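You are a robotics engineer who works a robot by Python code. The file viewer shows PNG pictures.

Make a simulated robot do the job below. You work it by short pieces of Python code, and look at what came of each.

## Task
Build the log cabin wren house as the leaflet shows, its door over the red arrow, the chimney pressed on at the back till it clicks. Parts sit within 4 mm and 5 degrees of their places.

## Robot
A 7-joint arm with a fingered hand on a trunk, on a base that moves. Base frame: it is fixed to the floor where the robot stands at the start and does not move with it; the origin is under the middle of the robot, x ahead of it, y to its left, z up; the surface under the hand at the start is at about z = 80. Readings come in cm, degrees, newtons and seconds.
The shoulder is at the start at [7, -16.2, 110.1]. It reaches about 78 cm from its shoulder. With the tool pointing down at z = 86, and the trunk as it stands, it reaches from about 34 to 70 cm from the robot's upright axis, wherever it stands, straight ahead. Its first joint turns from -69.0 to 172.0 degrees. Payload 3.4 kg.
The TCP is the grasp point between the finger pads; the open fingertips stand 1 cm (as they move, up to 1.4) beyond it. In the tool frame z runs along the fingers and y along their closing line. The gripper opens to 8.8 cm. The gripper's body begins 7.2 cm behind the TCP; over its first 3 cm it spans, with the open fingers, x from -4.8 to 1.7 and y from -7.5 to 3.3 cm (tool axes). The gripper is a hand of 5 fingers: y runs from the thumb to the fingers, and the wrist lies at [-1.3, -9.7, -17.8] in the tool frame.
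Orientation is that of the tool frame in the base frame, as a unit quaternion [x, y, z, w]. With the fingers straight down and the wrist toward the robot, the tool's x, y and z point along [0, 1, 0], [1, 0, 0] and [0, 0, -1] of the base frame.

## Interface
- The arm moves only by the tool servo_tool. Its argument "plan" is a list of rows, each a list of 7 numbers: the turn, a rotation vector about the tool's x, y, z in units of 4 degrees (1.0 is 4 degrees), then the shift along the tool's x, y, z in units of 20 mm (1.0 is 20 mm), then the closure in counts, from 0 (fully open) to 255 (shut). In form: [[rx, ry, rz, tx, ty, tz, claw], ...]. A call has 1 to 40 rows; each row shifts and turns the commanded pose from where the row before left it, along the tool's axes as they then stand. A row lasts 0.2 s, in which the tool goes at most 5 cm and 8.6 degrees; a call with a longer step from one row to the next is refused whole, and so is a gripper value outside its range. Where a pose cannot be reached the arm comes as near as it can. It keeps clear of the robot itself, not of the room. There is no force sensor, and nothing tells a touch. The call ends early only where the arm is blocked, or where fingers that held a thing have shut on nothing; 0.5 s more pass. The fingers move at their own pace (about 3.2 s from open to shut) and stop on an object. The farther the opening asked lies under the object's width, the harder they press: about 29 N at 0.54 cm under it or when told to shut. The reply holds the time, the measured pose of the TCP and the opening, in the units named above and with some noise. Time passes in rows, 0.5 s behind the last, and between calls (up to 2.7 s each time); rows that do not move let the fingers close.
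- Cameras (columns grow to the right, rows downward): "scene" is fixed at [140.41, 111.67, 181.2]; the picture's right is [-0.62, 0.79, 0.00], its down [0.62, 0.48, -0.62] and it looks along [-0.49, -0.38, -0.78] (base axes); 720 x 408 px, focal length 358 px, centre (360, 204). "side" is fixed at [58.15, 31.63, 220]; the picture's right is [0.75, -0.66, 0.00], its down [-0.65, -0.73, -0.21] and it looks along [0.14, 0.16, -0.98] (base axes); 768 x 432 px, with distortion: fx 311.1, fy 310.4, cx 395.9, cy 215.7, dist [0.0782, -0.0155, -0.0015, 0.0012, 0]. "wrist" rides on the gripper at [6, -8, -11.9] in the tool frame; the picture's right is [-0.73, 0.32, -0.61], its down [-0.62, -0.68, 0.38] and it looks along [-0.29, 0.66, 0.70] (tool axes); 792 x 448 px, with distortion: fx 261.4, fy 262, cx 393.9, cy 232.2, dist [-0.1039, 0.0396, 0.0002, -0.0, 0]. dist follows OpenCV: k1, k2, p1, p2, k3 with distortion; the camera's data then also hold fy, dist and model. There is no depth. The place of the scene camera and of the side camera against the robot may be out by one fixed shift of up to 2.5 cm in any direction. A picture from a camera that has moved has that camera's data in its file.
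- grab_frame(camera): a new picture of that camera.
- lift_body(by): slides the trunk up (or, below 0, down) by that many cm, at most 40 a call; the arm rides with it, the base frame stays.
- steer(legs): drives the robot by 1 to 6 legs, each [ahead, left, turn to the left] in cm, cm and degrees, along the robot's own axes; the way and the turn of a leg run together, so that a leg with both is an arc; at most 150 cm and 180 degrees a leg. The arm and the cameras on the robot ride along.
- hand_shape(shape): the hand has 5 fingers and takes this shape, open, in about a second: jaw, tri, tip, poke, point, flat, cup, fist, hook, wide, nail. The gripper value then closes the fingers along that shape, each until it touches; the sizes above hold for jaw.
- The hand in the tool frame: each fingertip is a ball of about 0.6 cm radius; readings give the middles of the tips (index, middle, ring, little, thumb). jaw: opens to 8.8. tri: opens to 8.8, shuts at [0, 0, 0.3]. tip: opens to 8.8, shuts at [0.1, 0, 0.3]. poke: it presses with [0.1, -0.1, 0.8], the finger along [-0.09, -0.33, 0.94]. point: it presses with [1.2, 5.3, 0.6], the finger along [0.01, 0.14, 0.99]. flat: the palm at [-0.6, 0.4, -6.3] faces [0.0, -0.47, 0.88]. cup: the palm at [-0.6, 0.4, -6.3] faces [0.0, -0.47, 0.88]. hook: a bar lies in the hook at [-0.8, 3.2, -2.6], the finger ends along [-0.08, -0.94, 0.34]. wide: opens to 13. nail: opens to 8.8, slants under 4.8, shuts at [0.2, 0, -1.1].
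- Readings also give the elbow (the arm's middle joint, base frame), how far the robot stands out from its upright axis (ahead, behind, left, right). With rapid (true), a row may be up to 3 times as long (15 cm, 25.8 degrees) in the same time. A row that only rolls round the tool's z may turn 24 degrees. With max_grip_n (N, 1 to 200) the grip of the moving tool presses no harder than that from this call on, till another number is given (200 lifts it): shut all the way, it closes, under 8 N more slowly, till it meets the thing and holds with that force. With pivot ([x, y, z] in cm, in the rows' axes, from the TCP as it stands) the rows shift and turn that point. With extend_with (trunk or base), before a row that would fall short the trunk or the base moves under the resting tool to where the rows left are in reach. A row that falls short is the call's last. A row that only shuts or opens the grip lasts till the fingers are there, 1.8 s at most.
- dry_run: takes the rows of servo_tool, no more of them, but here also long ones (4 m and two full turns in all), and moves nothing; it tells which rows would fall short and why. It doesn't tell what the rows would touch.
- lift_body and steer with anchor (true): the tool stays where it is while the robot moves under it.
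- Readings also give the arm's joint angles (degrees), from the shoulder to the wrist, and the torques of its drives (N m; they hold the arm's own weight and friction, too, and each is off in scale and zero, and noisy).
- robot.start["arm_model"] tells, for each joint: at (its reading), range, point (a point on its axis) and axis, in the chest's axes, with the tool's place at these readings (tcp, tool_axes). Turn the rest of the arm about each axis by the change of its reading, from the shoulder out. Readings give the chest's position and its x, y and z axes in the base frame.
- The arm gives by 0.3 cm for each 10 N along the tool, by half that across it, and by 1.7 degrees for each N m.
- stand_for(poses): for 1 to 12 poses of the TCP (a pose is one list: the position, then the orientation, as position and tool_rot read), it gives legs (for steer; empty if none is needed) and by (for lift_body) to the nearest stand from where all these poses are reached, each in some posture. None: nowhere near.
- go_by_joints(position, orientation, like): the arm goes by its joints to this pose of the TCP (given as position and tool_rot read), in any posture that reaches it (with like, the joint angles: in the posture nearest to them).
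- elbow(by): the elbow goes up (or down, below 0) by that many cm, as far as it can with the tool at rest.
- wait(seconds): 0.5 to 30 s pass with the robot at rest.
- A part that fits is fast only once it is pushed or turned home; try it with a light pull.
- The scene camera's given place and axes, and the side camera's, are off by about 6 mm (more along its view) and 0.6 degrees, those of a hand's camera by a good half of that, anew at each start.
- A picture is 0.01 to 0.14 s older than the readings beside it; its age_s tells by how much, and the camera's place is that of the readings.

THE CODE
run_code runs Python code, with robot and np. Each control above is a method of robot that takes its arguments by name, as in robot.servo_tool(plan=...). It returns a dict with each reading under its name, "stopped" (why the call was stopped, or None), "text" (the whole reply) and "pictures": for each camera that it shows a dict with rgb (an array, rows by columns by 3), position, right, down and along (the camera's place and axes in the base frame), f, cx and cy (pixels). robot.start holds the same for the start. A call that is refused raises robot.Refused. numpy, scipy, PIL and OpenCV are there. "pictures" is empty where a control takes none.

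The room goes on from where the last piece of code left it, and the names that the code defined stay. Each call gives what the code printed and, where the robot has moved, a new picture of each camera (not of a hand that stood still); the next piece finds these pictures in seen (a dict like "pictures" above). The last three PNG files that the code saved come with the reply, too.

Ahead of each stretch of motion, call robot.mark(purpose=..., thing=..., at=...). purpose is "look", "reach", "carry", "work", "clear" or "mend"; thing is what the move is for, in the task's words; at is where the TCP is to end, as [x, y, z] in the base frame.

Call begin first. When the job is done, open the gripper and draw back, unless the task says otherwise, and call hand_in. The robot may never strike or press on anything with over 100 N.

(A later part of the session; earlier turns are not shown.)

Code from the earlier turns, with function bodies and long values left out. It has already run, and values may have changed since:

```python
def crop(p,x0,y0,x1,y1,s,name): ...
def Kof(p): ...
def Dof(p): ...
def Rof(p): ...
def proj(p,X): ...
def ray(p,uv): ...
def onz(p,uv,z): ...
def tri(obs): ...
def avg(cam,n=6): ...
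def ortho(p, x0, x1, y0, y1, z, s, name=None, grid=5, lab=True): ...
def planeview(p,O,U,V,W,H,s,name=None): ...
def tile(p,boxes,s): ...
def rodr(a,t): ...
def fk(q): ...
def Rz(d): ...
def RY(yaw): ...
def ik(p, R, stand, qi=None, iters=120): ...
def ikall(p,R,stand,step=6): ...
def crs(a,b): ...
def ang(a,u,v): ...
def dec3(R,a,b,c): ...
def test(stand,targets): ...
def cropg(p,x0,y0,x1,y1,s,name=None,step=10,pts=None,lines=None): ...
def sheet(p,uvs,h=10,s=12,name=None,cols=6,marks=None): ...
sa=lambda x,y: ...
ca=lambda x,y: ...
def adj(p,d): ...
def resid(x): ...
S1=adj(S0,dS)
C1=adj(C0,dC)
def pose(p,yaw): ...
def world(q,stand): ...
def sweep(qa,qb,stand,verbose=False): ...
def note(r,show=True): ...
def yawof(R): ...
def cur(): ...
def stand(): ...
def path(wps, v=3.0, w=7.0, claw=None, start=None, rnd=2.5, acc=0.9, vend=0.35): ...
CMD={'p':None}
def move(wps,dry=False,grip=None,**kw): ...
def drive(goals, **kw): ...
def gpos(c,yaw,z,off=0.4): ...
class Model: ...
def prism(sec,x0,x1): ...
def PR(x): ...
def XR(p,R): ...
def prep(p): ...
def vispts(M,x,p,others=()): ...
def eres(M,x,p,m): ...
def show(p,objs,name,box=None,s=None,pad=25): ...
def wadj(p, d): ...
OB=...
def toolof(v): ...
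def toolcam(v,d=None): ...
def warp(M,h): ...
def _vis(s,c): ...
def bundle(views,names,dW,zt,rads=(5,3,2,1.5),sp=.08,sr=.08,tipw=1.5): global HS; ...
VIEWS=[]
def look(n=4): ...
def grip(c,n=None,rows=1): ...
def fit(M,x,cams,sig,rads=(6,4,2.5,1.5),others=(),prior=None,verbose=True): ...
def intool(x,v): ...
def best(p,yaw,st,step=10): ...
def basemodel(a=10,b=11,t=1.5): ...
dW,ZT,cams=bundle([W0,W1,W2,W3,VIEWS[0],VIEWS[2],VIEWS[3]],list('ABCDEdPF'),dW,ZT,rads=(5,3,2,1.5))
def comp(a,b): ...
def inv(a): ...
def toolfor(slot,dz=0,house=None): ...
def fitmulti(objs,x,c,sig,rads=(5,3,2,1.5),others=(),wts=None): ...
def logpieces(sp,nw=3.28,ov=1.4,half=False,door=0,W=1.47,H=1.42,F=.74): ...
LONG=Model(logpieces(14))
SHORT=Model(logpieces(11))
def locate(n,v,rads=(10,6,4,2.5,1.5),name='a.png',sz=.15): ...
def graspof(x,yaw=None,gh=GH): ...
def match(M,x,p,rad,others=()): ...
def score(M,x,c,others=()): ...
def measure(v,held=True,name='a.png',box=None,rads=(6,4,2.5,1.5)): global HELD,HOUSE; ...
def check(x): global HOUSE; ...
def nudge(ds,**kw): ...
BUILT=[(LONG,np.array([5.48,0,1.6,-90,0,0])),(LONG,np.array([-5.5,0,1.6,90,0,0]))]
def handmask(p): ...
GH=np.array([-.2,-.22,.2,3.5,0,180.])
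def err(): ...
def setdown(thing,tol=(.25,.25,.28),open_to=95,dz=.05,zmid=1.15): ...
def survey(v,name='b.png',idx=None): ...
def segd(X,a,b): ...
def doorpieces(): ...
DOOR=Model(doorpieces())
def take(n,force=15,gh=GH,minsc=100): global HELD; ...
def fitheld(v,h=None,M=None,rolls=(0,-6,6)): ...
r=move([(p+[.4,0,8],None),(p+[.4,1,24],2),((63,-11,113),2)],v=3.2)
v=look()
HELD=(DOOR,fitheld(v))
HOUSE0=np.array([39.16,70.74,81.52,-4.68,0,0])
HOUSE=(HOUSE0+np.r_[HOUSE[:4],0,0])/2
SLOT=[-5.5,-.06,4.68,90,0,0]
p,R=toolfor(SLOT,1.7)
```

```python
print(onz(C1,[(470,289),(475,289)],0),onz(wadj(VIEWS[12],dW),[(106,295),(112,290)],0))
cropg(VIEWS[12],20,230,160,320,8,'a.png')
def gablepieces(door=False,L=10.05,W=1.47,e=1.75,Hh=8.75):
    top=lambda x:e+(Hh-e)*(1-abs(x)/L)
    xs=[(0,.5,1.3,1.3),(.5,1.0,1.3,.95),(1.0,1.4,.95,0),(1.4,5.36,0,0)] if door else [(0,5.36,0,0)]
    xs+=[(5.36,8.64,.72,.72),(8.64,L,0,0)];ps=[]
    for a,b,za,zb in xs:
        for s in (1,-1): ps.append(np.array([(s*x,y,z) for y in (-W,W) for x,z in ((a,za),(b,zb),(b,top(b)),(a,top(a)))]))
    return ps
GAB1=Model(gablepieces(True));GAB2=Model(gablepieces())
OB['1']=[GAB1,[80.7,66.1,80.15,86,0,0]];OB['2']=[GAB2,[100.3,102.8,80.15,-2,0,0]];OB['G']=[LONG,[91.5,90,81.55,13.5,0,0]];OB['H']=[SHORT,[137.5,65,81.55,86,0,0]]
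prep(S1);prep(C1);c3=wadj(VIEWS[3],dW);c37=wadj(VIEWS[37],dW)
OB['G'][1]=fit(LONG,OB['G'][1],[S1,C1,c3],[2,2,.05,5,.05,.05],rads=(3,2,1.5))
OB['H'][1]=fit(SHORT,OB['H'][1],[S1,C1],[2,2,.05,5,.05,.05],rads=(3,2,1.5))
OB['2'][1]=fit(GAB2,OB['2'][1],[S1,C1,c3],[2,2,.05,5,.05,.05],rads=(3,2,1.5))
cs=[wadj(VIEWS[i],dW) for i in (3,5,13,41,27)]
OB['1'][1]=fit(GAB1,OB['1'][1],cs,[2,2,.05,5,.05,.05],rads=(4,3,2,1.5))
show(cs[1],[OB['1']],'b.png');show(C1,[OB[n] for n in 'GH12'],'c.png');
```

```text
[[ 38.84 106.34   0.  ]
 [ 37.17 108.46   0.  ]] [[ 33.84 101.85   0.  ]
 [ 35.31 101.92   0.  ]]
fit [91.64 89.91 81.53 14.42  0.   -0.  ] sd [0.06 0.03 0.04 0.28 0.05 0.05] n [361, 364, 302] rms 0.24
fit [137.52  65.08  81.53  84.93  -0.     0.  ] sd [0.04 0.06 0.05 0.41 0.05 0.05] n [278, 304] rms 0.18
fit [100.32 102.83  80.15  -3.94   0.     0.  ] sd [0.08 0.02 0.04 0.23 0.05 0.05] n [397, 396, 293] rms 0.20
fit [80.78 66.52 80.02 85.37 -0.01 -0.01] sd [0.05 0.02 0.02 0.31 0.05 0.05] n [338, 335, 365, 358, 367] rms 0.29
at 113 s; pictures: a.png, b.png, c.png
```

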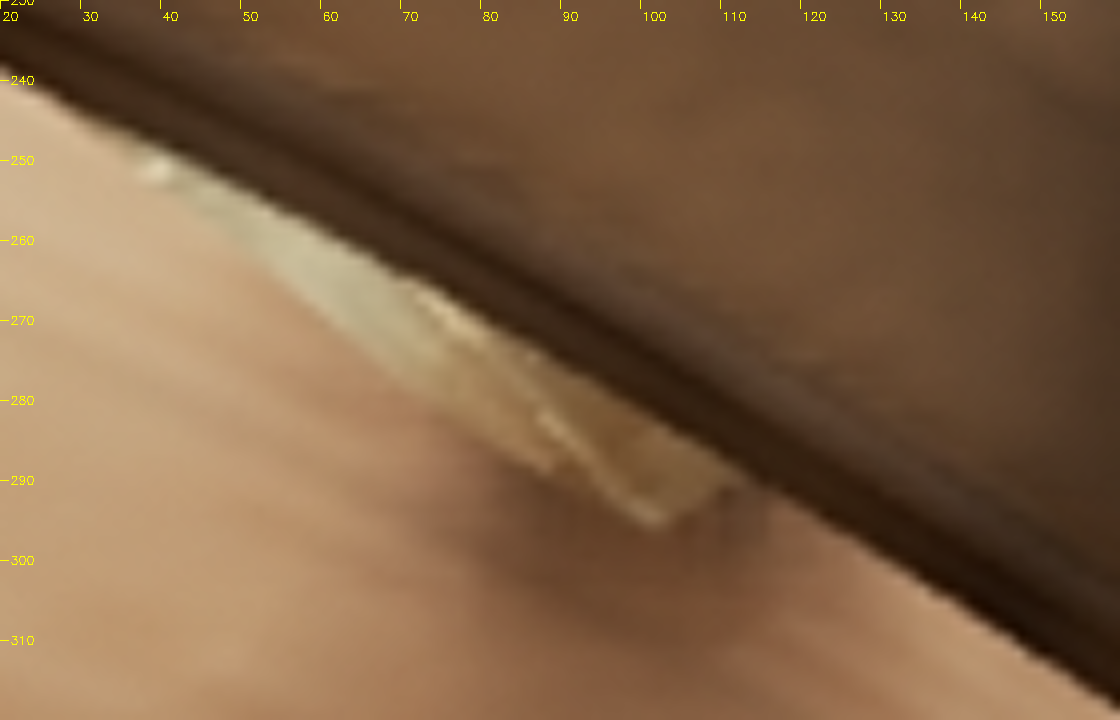

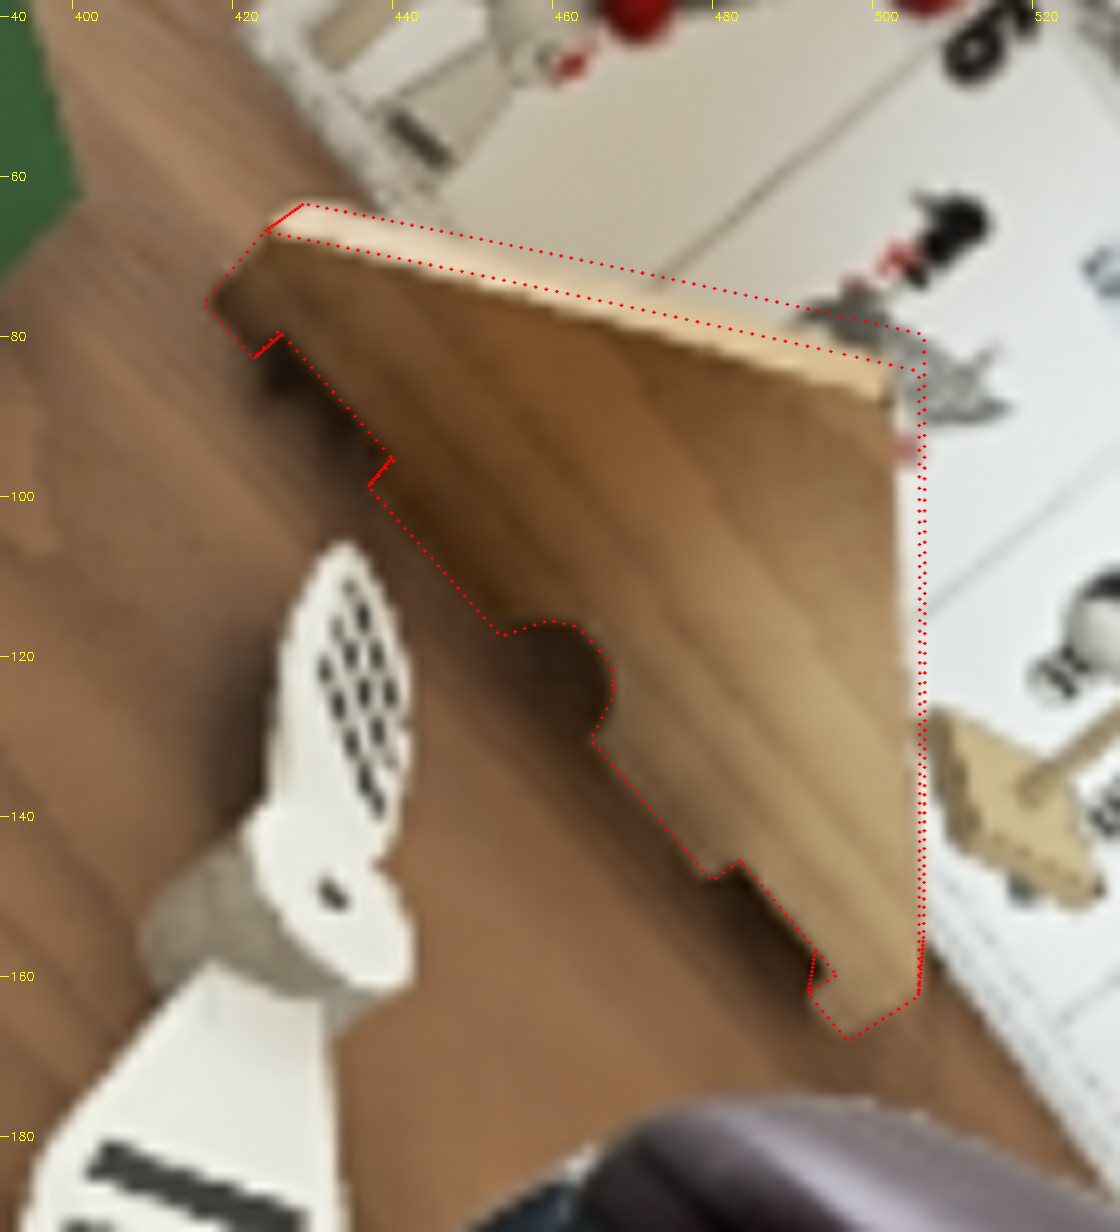

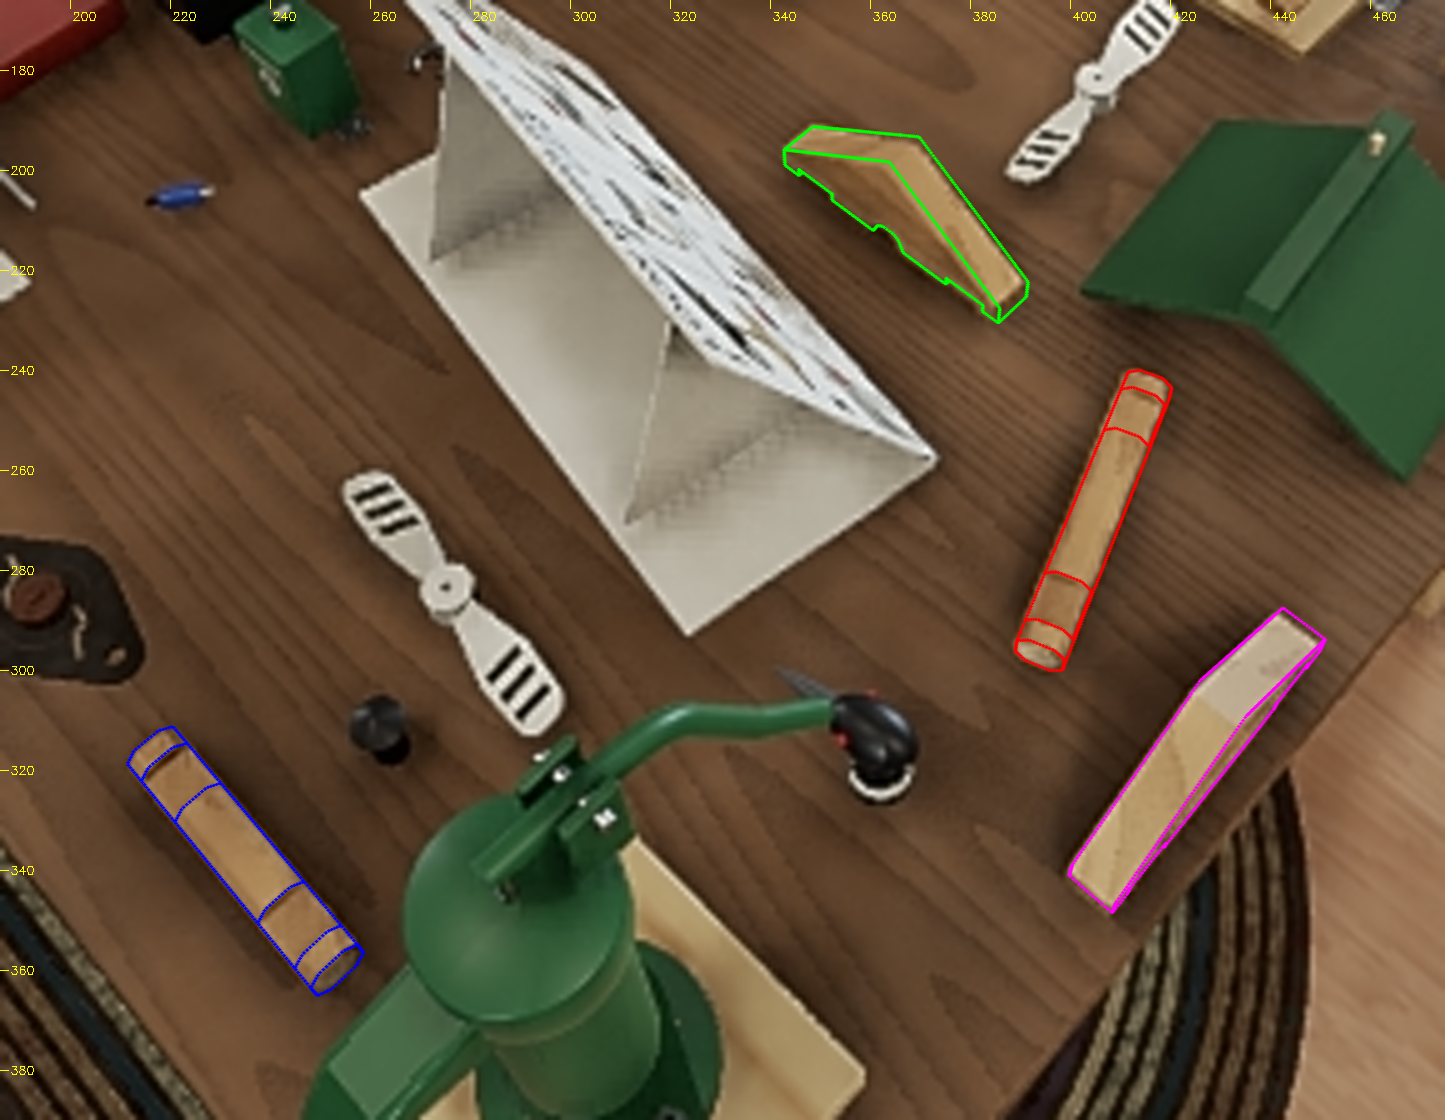

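```python
tgG=[('G',(91.8,89.7,81.8),-72),('Gup',(91.8,89.7,97),-72),('back',(44.9,70.5,86.5),-1),('backup',(44.9,70.5,97),-1)]
res=[]
for X in range(52,84,4):
  for Y in range(120,146,3):
    if np.hypot(X-39,Y-108)<32: continue
    for H in range(-100,-40,10):
      for Z in (114,122):
        m=[]
        for n,p,y in tgG:
            m.append(best(p,y,(X,Y,H,Z),12)[0])
            if m[-1]<0: break
        res.append((min(m),(X,Y,H,Z),np.round(m)))
res.sort(key=lambda a:-a[0])
for a in res[:8]+[a for a in res if a[1][3]==122][:6]: print(a)
```

```text
(np.float64(13.685722850115638), (52, 138, -50, 122), array([23., 17., 14., 14.]))
(np.float64(13.462462244731697), (64, 129, -60, 122), array([13., 15., 20., 16.]))
(np.float64(12.226836332399841), (64, 132, -50, 122), array([13., 12., 13., 12.]))
(np.float64(12.114461170470275), (64, 129, -70, 122), array([12., 14., 20., 16.]))
(np.float64(12.06789738652273), (68, 129, -70, 122), array([15., 17., 13., 12.]))
(np.float64(11.336244447980206), (64, 132, -60, 122), array([16., 17., 14., 11.]))
(np.float64(11.159572065689048), (68, 126, -70, 122), array([11., 14., 19., 15.]))
(np.float64(10.938073609886771), (68, 129, -80, 122), array([12., 11., 11., 11.]))
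(np.float64(13.685722850115638), (52, 138, -50, 122), array([23., 17., 14., 14.]))
(np.float64(13.462462244731697), (64, 129, -60, 122), array([13., 15., 20., 16.]))
(np.float64(12.226836332399841), (64, 132, -50, 122), array([13., 12., 13., 12.]))
(np.float64(12.114461170470275), (64, 129, -70, 122), array([12., 14., 20., 16.]))
(np.float64(12.06789738652273), (68, 129, -70, 122), array([15., 17., 13., 12.]))
(np.float64(11.336244447980206), (64, 132, -60, 122), array([16., 17., 14., 11.]))
at 113 s; pictures: none, as the robot has not moved
```

```python
def rel(p,yaw,goal):
    # tool pose at the present stand that becomes (p,yaw) after driving to goal
    s=stand();d=s[2]-goal[2];q=Rz(d)@(np.array(p,float)-[goal[0],goal[1],0])+[s[0],s[1],0];return q,yaw+d
SG=(54,138,-52)
robot.mark(purpose='reach',thing='long log',at=[91.8,89.7,81.8])
q,yw=rel((89,94,100),-72,SG);print(q,yw)
wp=[(CMD['p'][0]+[0,0,6],None),(q,yw)]
r=move(wp,v=3.2,rnd=2)
if not r['stopped']:
    drive([(10,139,-30),SG])
    v=look();x=locate('G',v,rads=(6,4,2.5,1.5))
```

```text
[ 44.22  84.68 100.  ] -19.6218533458393
t 115.6 stop None pos [44.08, 84.5, 99.96] yaw -19.79 ztilt [ 0.13 -0.19] w 5.76 
   q [104.3, 10.8, -118.7, 91.7, 65.5, -72.5, 109.1] tq [16.2, 0.22, 6.71, -1.21, -0.71, -0.07, -0.09] 
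   elbow [25.38, 64.84, 128.53] base [-12.14, 83.84, 0.6] chest [-11.89, 83.77, 122.08]
legs [[7.1, 59.7, -30.4], [34.1, 28.3, -22.0]]
t 121.7 stop None pos [89.16, 95.11, 100.1] yaw -72.05 ztilt [-0.08 -0.24] w 5.76 
   q [104.3, 10.9, -118.7, 91.9, 65.4, -72.5, 109.1] tq [15.93, 0.05, 6.47, -1.0, -0.69, -0.14, -0.08] 
   elbow [61.99, 97.64, 128.36] base [54.36, 139.34, -51.9] chest [54.33, 138.9, 122.22]
view 42 tool [89.3  95.1  99.96] yaw -72.05 tilt [-0.09 -0.19]
fit [91.81 89.9  81.39 14.79  0.    0.  ] sd [0.03 0.04 0.1  0.14 0.05 0.05] n [285] rms 0.24
in tool [   0.83    5.67   18.58    3.15    0.14 -179.84]
at 122 s; pictures: scene, wrist, side, a.png
```

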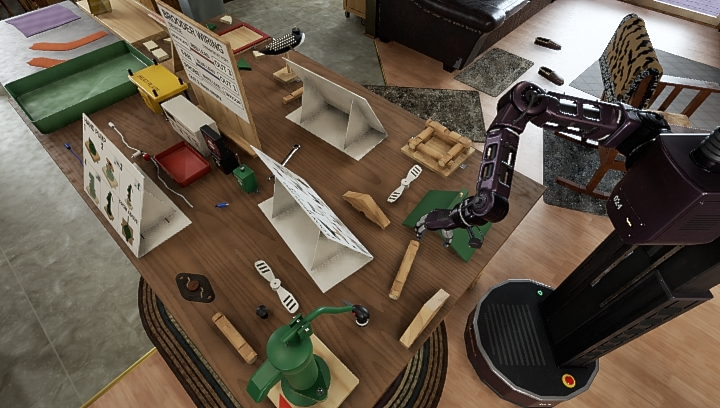

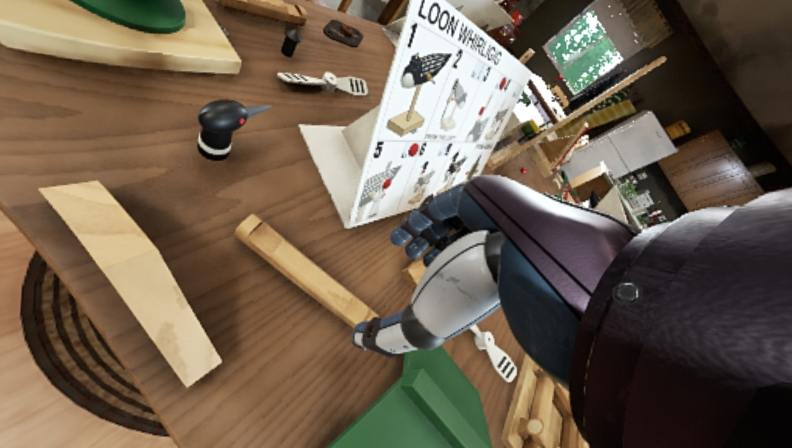

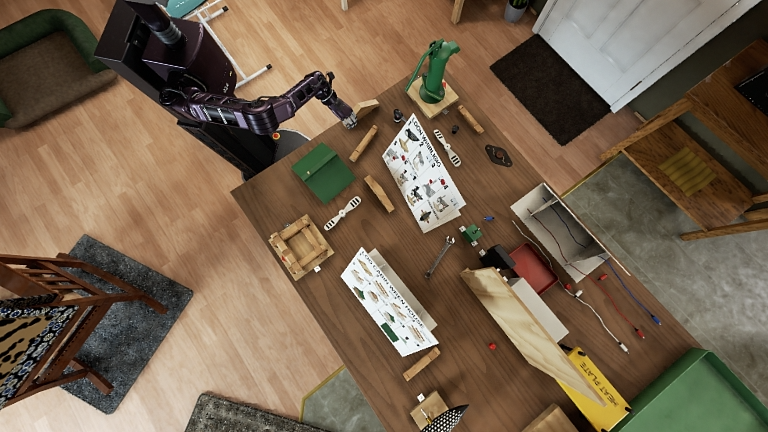

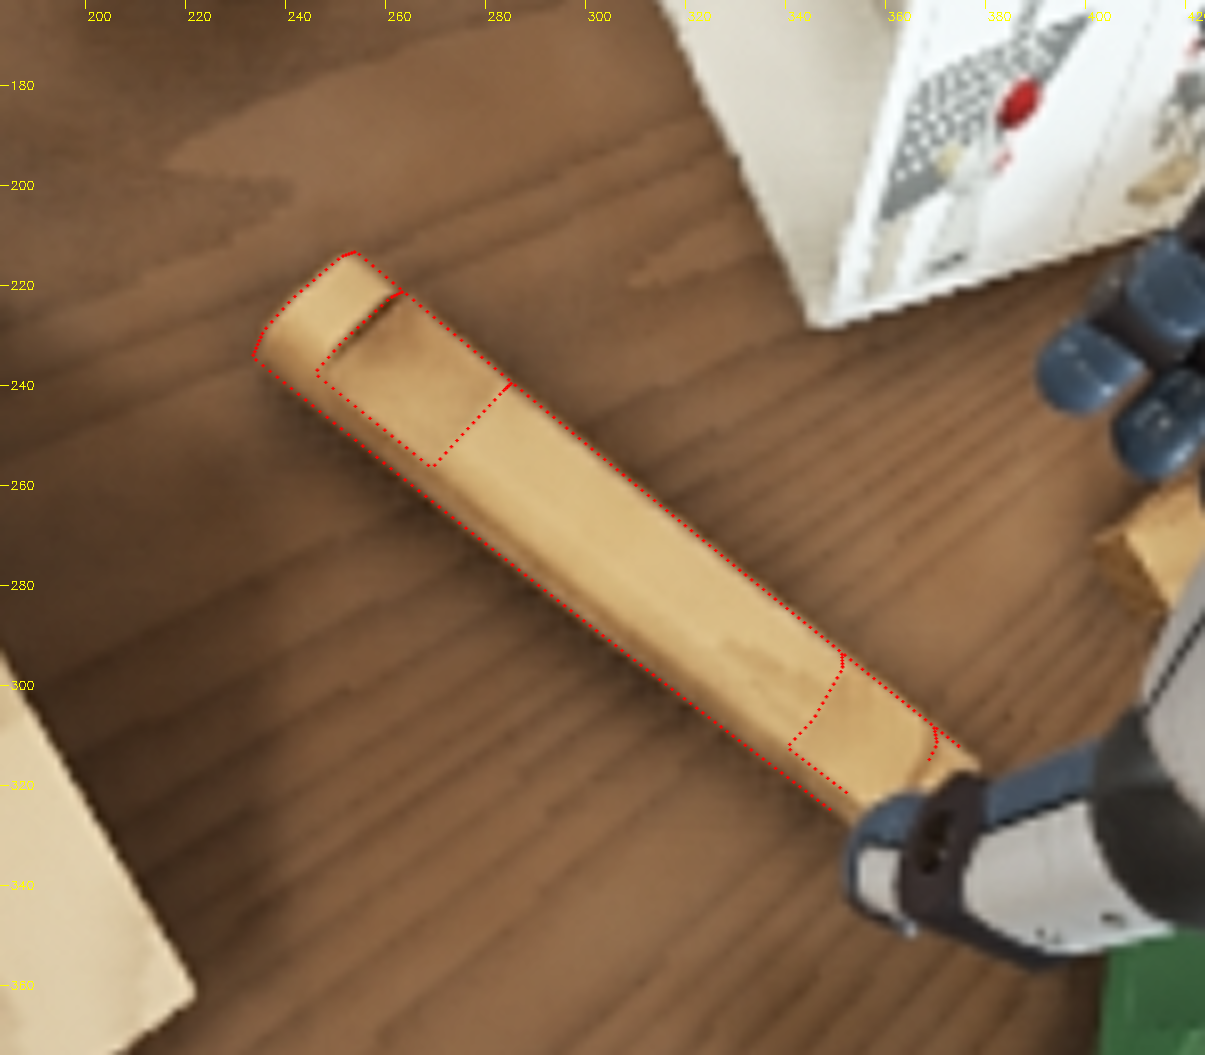

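```python
OB['G'][1][2]=81.52
p,R=graspof(OB['G'][1],gh=GH)
move([(p+[0,0,8],R),(p+[0,0,4.5],R)],v=3.2,rnd=2)
v=look();x=locate('G',v)
if score(LONG,x,wadj(v,dW))>130: ok=take('G',gh=GH);print(ok)
```

```text
t 123.7 stop None pos [91.84, 89.72, 86.39] yaw -71.58 ztilt [-0.17 -0.38] w 5.76 
   q [81.2, 5.7, -116.5, 62.1, 52.2, -60.4, 98.4] tq [16.86, -0.69, 5.39, -0.07, -0.74, 0.01, 0.0] 
   elbow [64.36, 99.69, 116.4] base [54.37, 139.34, -51.9] chest [54.28, 138.99, 122.33]
view 43 tool [91.9  89.7  86.26] yaw -71.55 tilt [-0.13 -0.29]
fit [91.72 90.03 81.49 14.83  0.02 -0.  ] sd [0.01 0.01 0.02 0.07 0.05 0.05] n [278] rms 0.31
in tool [  -0.05   -0.39    4.76    3.62    0.17 -179.75]
t 124.9 stop None pos [91.97, 89.89, 81.71] yaw -72.17 ztilt [0.19 0.26] w 5.76 
   q [74.5, 2.3, -116.4, 52.8, 49.7, -55.9, 97.7] tq [17.22, -0.36, 4.98, 0.02, -0.7, -0.07, 0.01] 
   elbow [65.42, 100.85, 112.86] base [54.37, 139.34, -51.9] chest [54.28, 139.0, 122.33]
view 44 tool [92.12 90.02 81.64] yaw -71.96 tilt [0.29 0.33]
fit [91.76 90.04 81.52 14.91  0.04 -0.  ] sd [0.01 0.01 0.01 0.06 0.05 0.05] n [274] rms 0.31
in tool [ -0.34  -0.13   0.12   3.13  -0.41 179.75]
t 127.0 stop None pos [91.98, 89.92, 81.74] yaw -72.17 ztilt [0.19 0.26] w 1.97 
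   q [74.6, 2.3, -116.4, 52.9, 49.6, -56.0, 97.8] tq [17.6, -0.98, 4.84, -0.33, -0.61, 0.02, -0.03] 
   elbow [65.42, 100.85, 112.86] base [54.37, 139.34, -51.9] chest [54.28, 139.0, 122.33]
   tips [[0.57, 1.73, 0.36], [-0.98, 1.61, 0.44], [-2.29, 1.48, -0.01], [-3.65, 1.06, -0.95], [0.17, -2.08, 0.3]]
view 45 tool [92.14 90.06 81.67] yaw -71.94 tilt [0.28 0.3 ]
  held 226 [ -0.36  -0.28   0.15   5.98  -0.41 179.96]
  held 225 [ -0.35  -0.27   0.15   5.99  -0.43 179.63]
  held 225 [ -0.36  -0.28   0.15   5.96  -0.4  180.02]
True
at 127 s; pictures: scene, wrist, side, a.png, b.png
```

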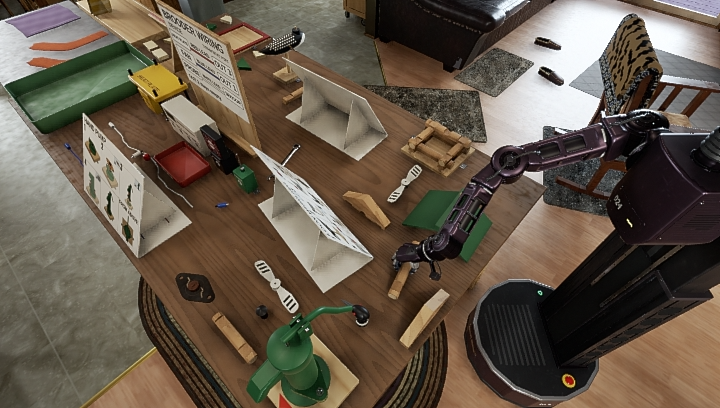

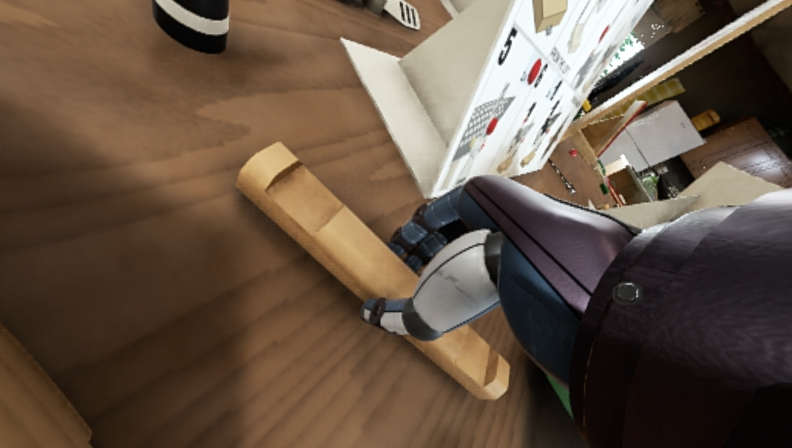

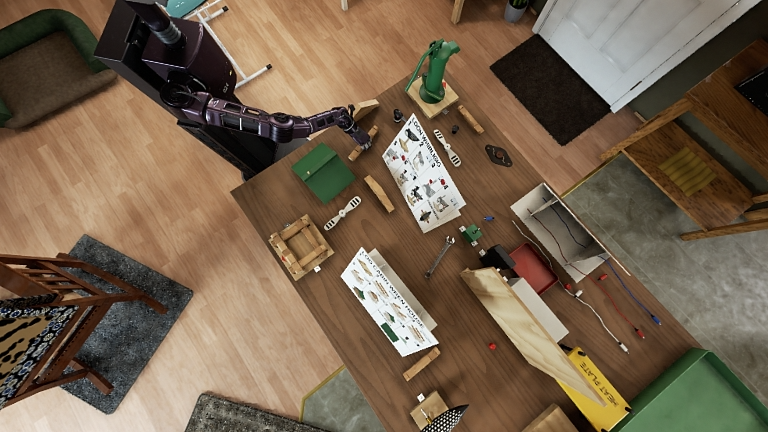

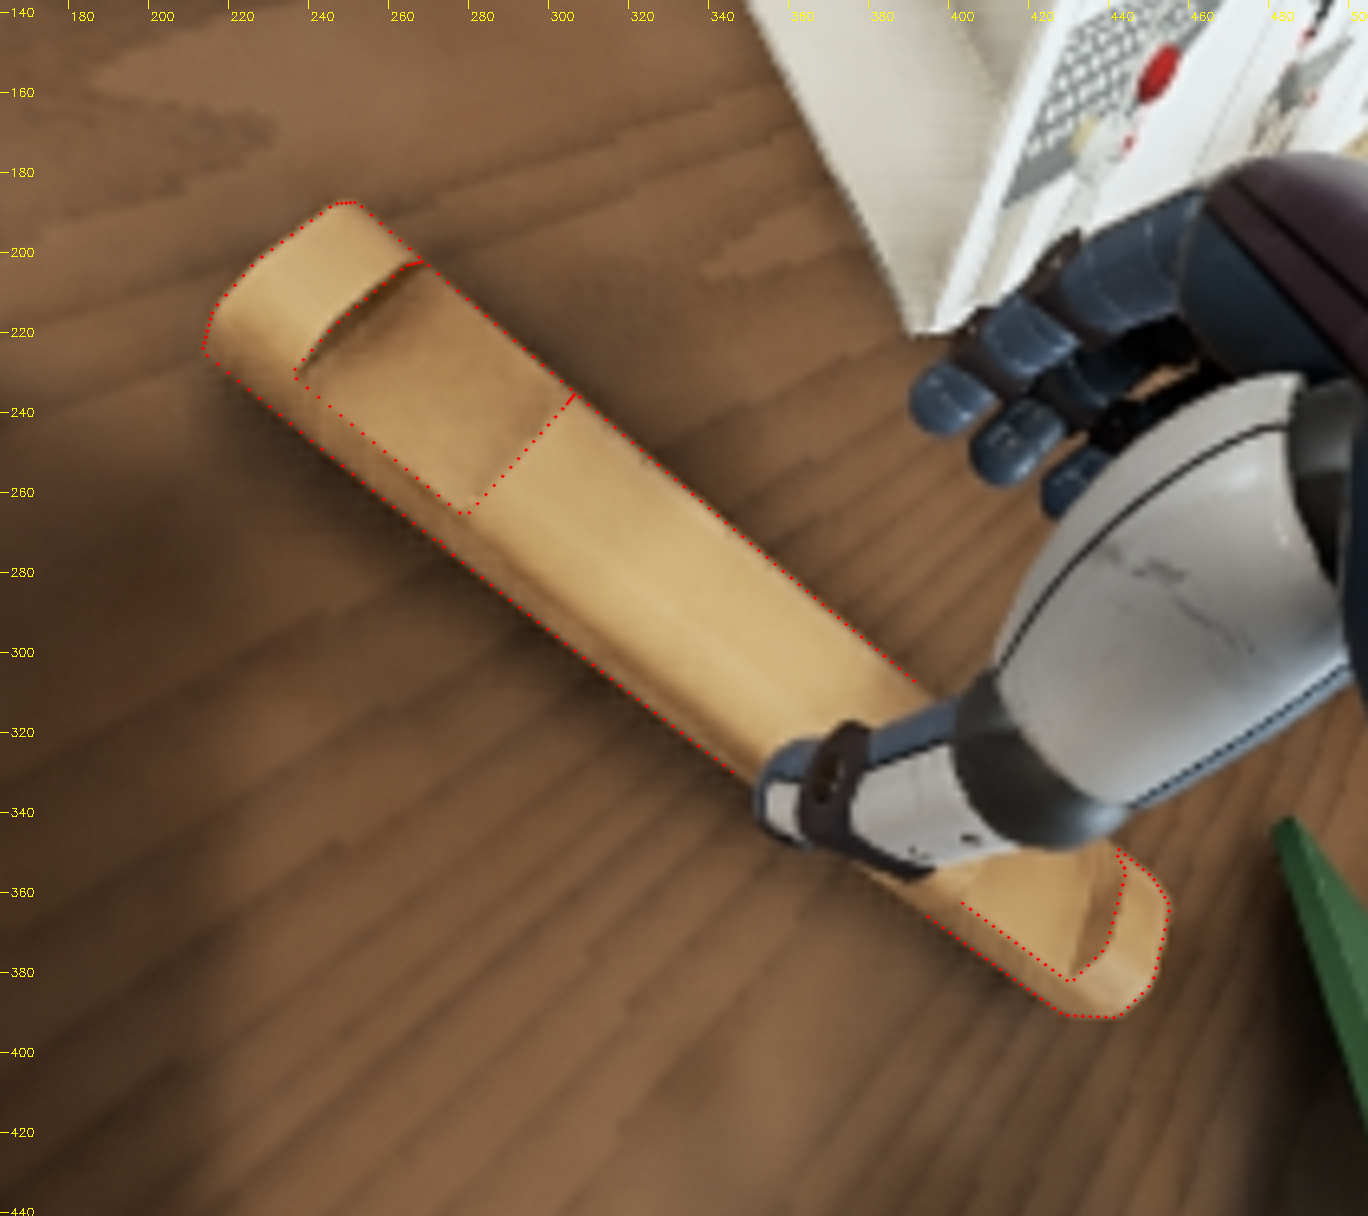

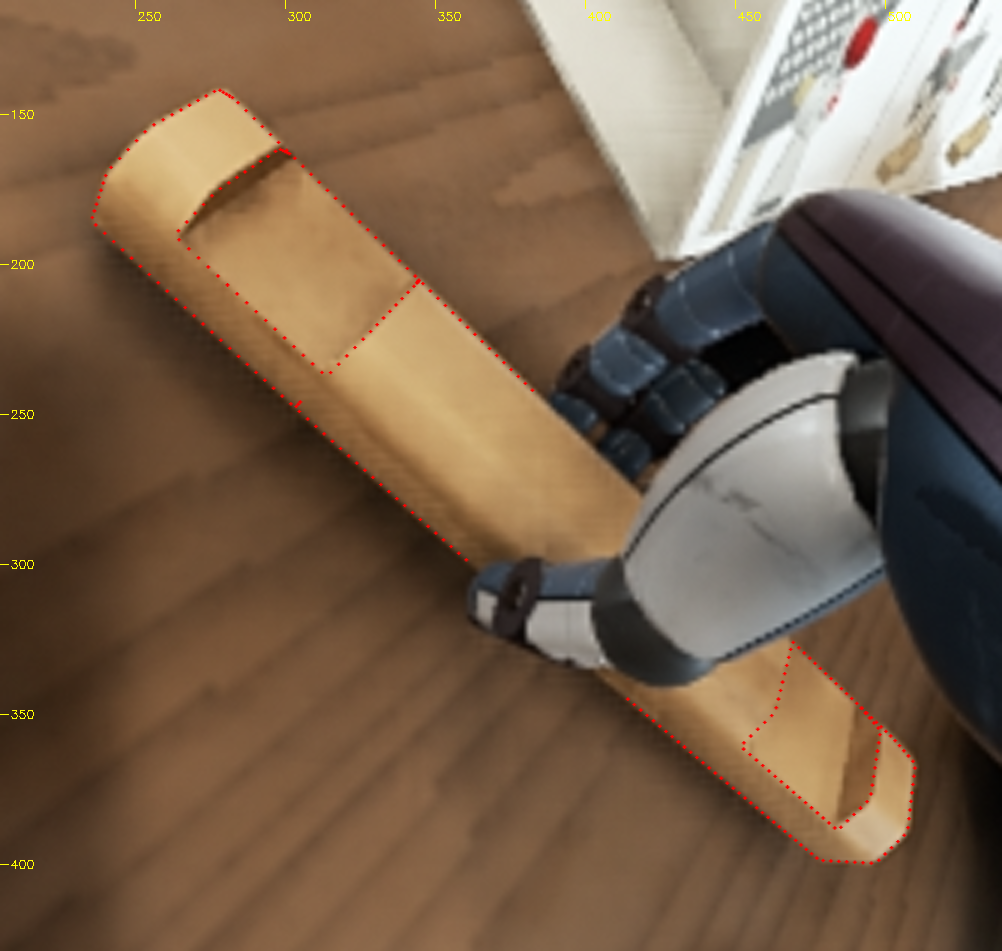

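```python
HELD[1][3]=4.3;HOUSE=HOUSE0.copy()
SLOT=[5.5,-.03,4.66,90,0,0];p,R=toolfor(SLOT,1.8)
robot.mark(purpose='carry',thing='long log',at=toolfor(SLOT)[0].tolist())
wp=[(CMD['p'][0]+[0,0,16],None),((62,81,97.5),-25),(p+[0,0,6],R),(p,R)]
rows,tr=path(wp+[toolfor(SLOT)],v=3.2,start=CMD['p']);t=robot.dry_run(plan=rows)['text'];print(t)
if 'every row' in t:
    move(wp,v=3.2);measure(look())
```

```text
would fall short: row 26 (row 26: joint 6 at its end (1 is at the shoulder); short by 1.7 cm and 0.0 degrees; the last pose is in reach with the trunk moved by -5.0 cm; with extend_with the robot looks for a place from which the rows are in reach)
fingertips at the last pose, as now bent (base frame): [[46.4, 71.2, 86.2], [46.3, 69.6, 86.2], [46.2, 68.3, 86.6], [45.8, 67.0, 87.5], [42.6, 70.7, 86.3]]
at 127 s; pictures: scene, wrist, side
```

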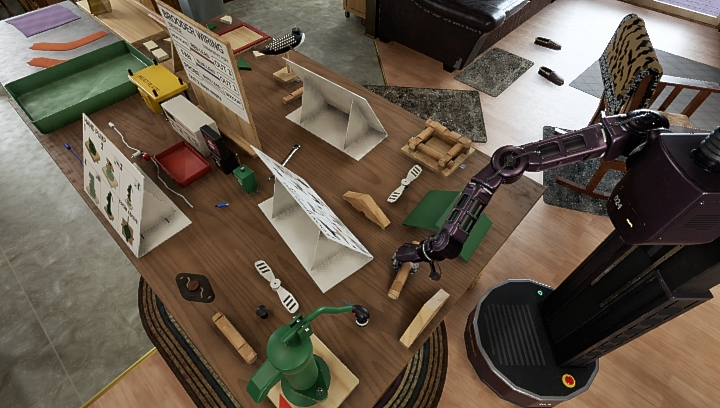

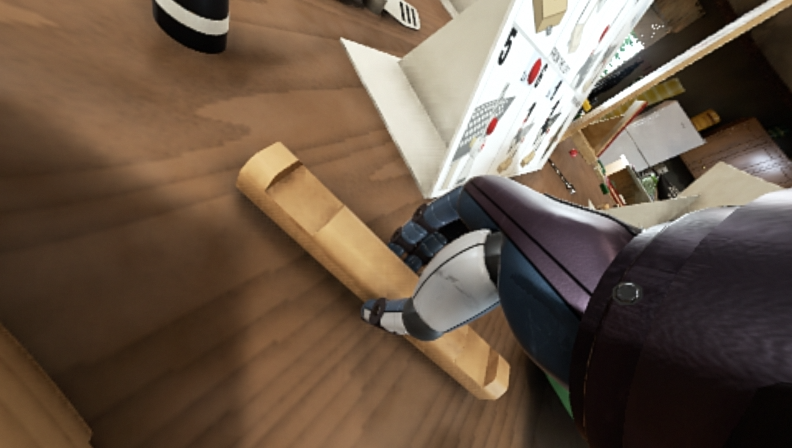

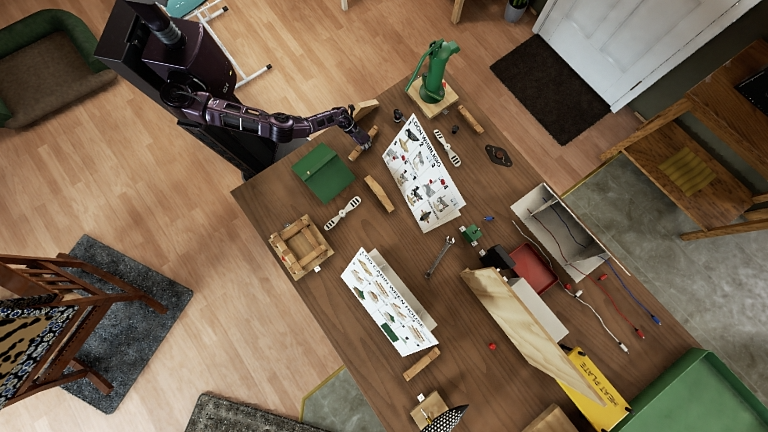

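```python
for st in [stand(),(58,135,-60,122),(60,133,-65,122),(62,132,-70,122),(62,132,-80,122),(64,130,-70,122),(64,130,-60,122)]:
    print(np.round(st),round(np.hypot(st[0]-39,st[1]-108),1),[(round(b[0]),b[2].round(0)) for b in [best((44.9,70.5,z),-1,st,6) for z in (86.5,94)]])
```

```text
[ 54. 139. -52. 122.] 34.6 [(-1, array([0., 0., 0., 0., 0., 0., 0.])), (9, array([  80.,   63., -107.,   34.,  149.,  -72.,  -95.]))]
[ 58 135 -60 122] 33.0 [(16, array([  69.,   58., -100.,   37.,  147.,  -65., -100.])), (16, array([  88.,   65., -114.,   51.,  147.,  -65.,  -92.]))]
[ 60 133 -65 122] 32.6 [(18, array([  72.,   57., -103.,   43.,  146.,  -63.,  -99.])), (18, array([  90.,   63., -116.,   55.,  146.,  -63.,  -91.]))]
[ 62 132 -70 122] 33.2 [(17, array([  73.,   52., -105.,   41.,  147.,  -64., -100.])), (16, array([  89.,   58., -116.,   54.,  146.,  -65.,  -92.]))]
[ 62 132 -80 122] 33.2 [(8, array([  74.,   30., -114.,   19.,  156.,  -73., -106.])), (12, array([  87.,   40., -114.,   42.,  148.,  -69.,  -94.]))]
[ 64 130 -70 122] 33.3 [(19, array([  73.,   58., -105.,   50.,  145.,  -62., -100.])), (18, array([  91.,   63., -118.,   61.,  145.,  -63.,  -92.]))]
[ 64 130 -60 122] 33.3 [(20, array([  62.,   73.,  -93.,   56.,  143.,  -61., -100.])), (18, array([  97.,   79., -124.,   66.,  144.,  -63.,  -93.]))]
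at 127 s; pictures: none, as the robot has not moved
```

```python
SB=(64,130,-68)
q,yw=rel((52,74,97),-8,SB);print(q,yw)
r=move([(CMD['p'][0]+[0,0,16],None),(q,yw)],v=3.2)
if not r['stopped']:
    r=drive([SB]);measure(look(),name='b.png')
    p,R=toolfor(SLOT,1.7);wp=[(p+[0,0,4],R),(p,R)]
    rows,tr=path(wp+[toolfor(SLOT)],v=3,start=CMD['p']);t=robot.dry_run(plan=rows)['text'];print(t)
    if 'every row' in t and np.abs(HOUSE-HOUSE0)[:4].max()<.6 and not r['stopped']:
        move(wp,v=3,rnd=1.5);measure(look())
```

```text
[58.22 81.86 97.  ] 8.038803164006147
t 131.6 stop None pos [58.0, 81.82, 97.13] yaw 7.87 ztilt [-0.08 -0.09] w 1.95 
   q [94.4, 73.1, -110.0, 88.7, 124.4, -51.2, -60.6] tq [10.74, -0.5, 7.81, 0.72, 0.26, 0.33, -0.04] 
   elbow [30.72, 96.83, 121.92] base [54.37, 139.34, -51.9] chest [54.22, 138.99, 122.15]
legs [[12.7, 4.0, -16.0]]
t 133.3 stop None pos [52.18, 73.84, 97.22] yaw -7.87 ztilt [-0.33 -0.14] w 1.96 
   q [94.5, 73.1, -110.0, 88.7, 124.3, -51.2, -60.5] tq [10.68, -0.9, 7.53, 0.58, 0.29, 0.17, -0.05] 
   elbow [29.59, 95.99, 121.92] base [63.88, 130.0, -67.8] chest [64.02, 129.76, 122.21]
view 46 tool [52.23 73.83 97.27] yaw -7.70 tilt [-0.32  0.06]
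  held 212 [ -0.37  -0.35   0.11   5.69  -0.51 179.85]
  held 212 [ -0.37  -0.35   0.11   5.69  -0.51 180.01]
  held 212 [ -0.37  -0.35   0.11   5.69  -0.51 179.84]
house [39.13 70.72 81.64 -4.53  0.03 -0.  ] sd [0.01 0.01 0.03 0.06 0.09 0.08] n [182, 194, 0, 101, 74, 0] rms 0.29
held in house frame [12.43  3.78 15.52 81.14  0.52  0.14]
every row is in reach
fingertips at the last pose, as now bent (base frame): [[46.4, 71.2, 85.9], [46.4, 69.8, 86.0], [46.3, 68.4, 86.3], [46.0, 67.1, 87.3], [42.7, 70.7, 86.0]]
t 135.2 stop None pos [44.96, 70.7, 87.96] yaw 0.65 ztilt [-0.33  0.48] w 1.96 
   q [73.8, 63.1, -102.7, 54.1, 141.6, -63.2, -97.9] tq [12.11, 2.86, 5.71, -0.07, 0.36, -0.02, 0.01] 
   elbow [33.42, 92.61, 117.03] base [63.89, 130.0, -67.8] chest [63.98, 129.8, 122.21]
view 47 tool [45.09 70.72 87.97] yaw 0.81 tilt [-0.41  0.5 ]
  held 224 [ -0.38  -0.36   0.12   5.62  -0.51 179.76]
  held 224 [ -0.38  -0.36   0.12   5.62  -0.52 179.77]
  held 224 [ -0.38  -0.36   0.11   5.61  -0.5  179.94]
house [39.23 70.74 81.61 -4.39 -0.19  0.06] sd [0.01 0.   0.01 0.05 0.09 0.06] n [59, 94, 15, 113, 63, 44] rms 0.50
held in house frame [ 5.54  0.02  6.22 89.59  0.12  0.41]
at 135 s; pictures: scene, wrist, side, b.png, a.png
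```

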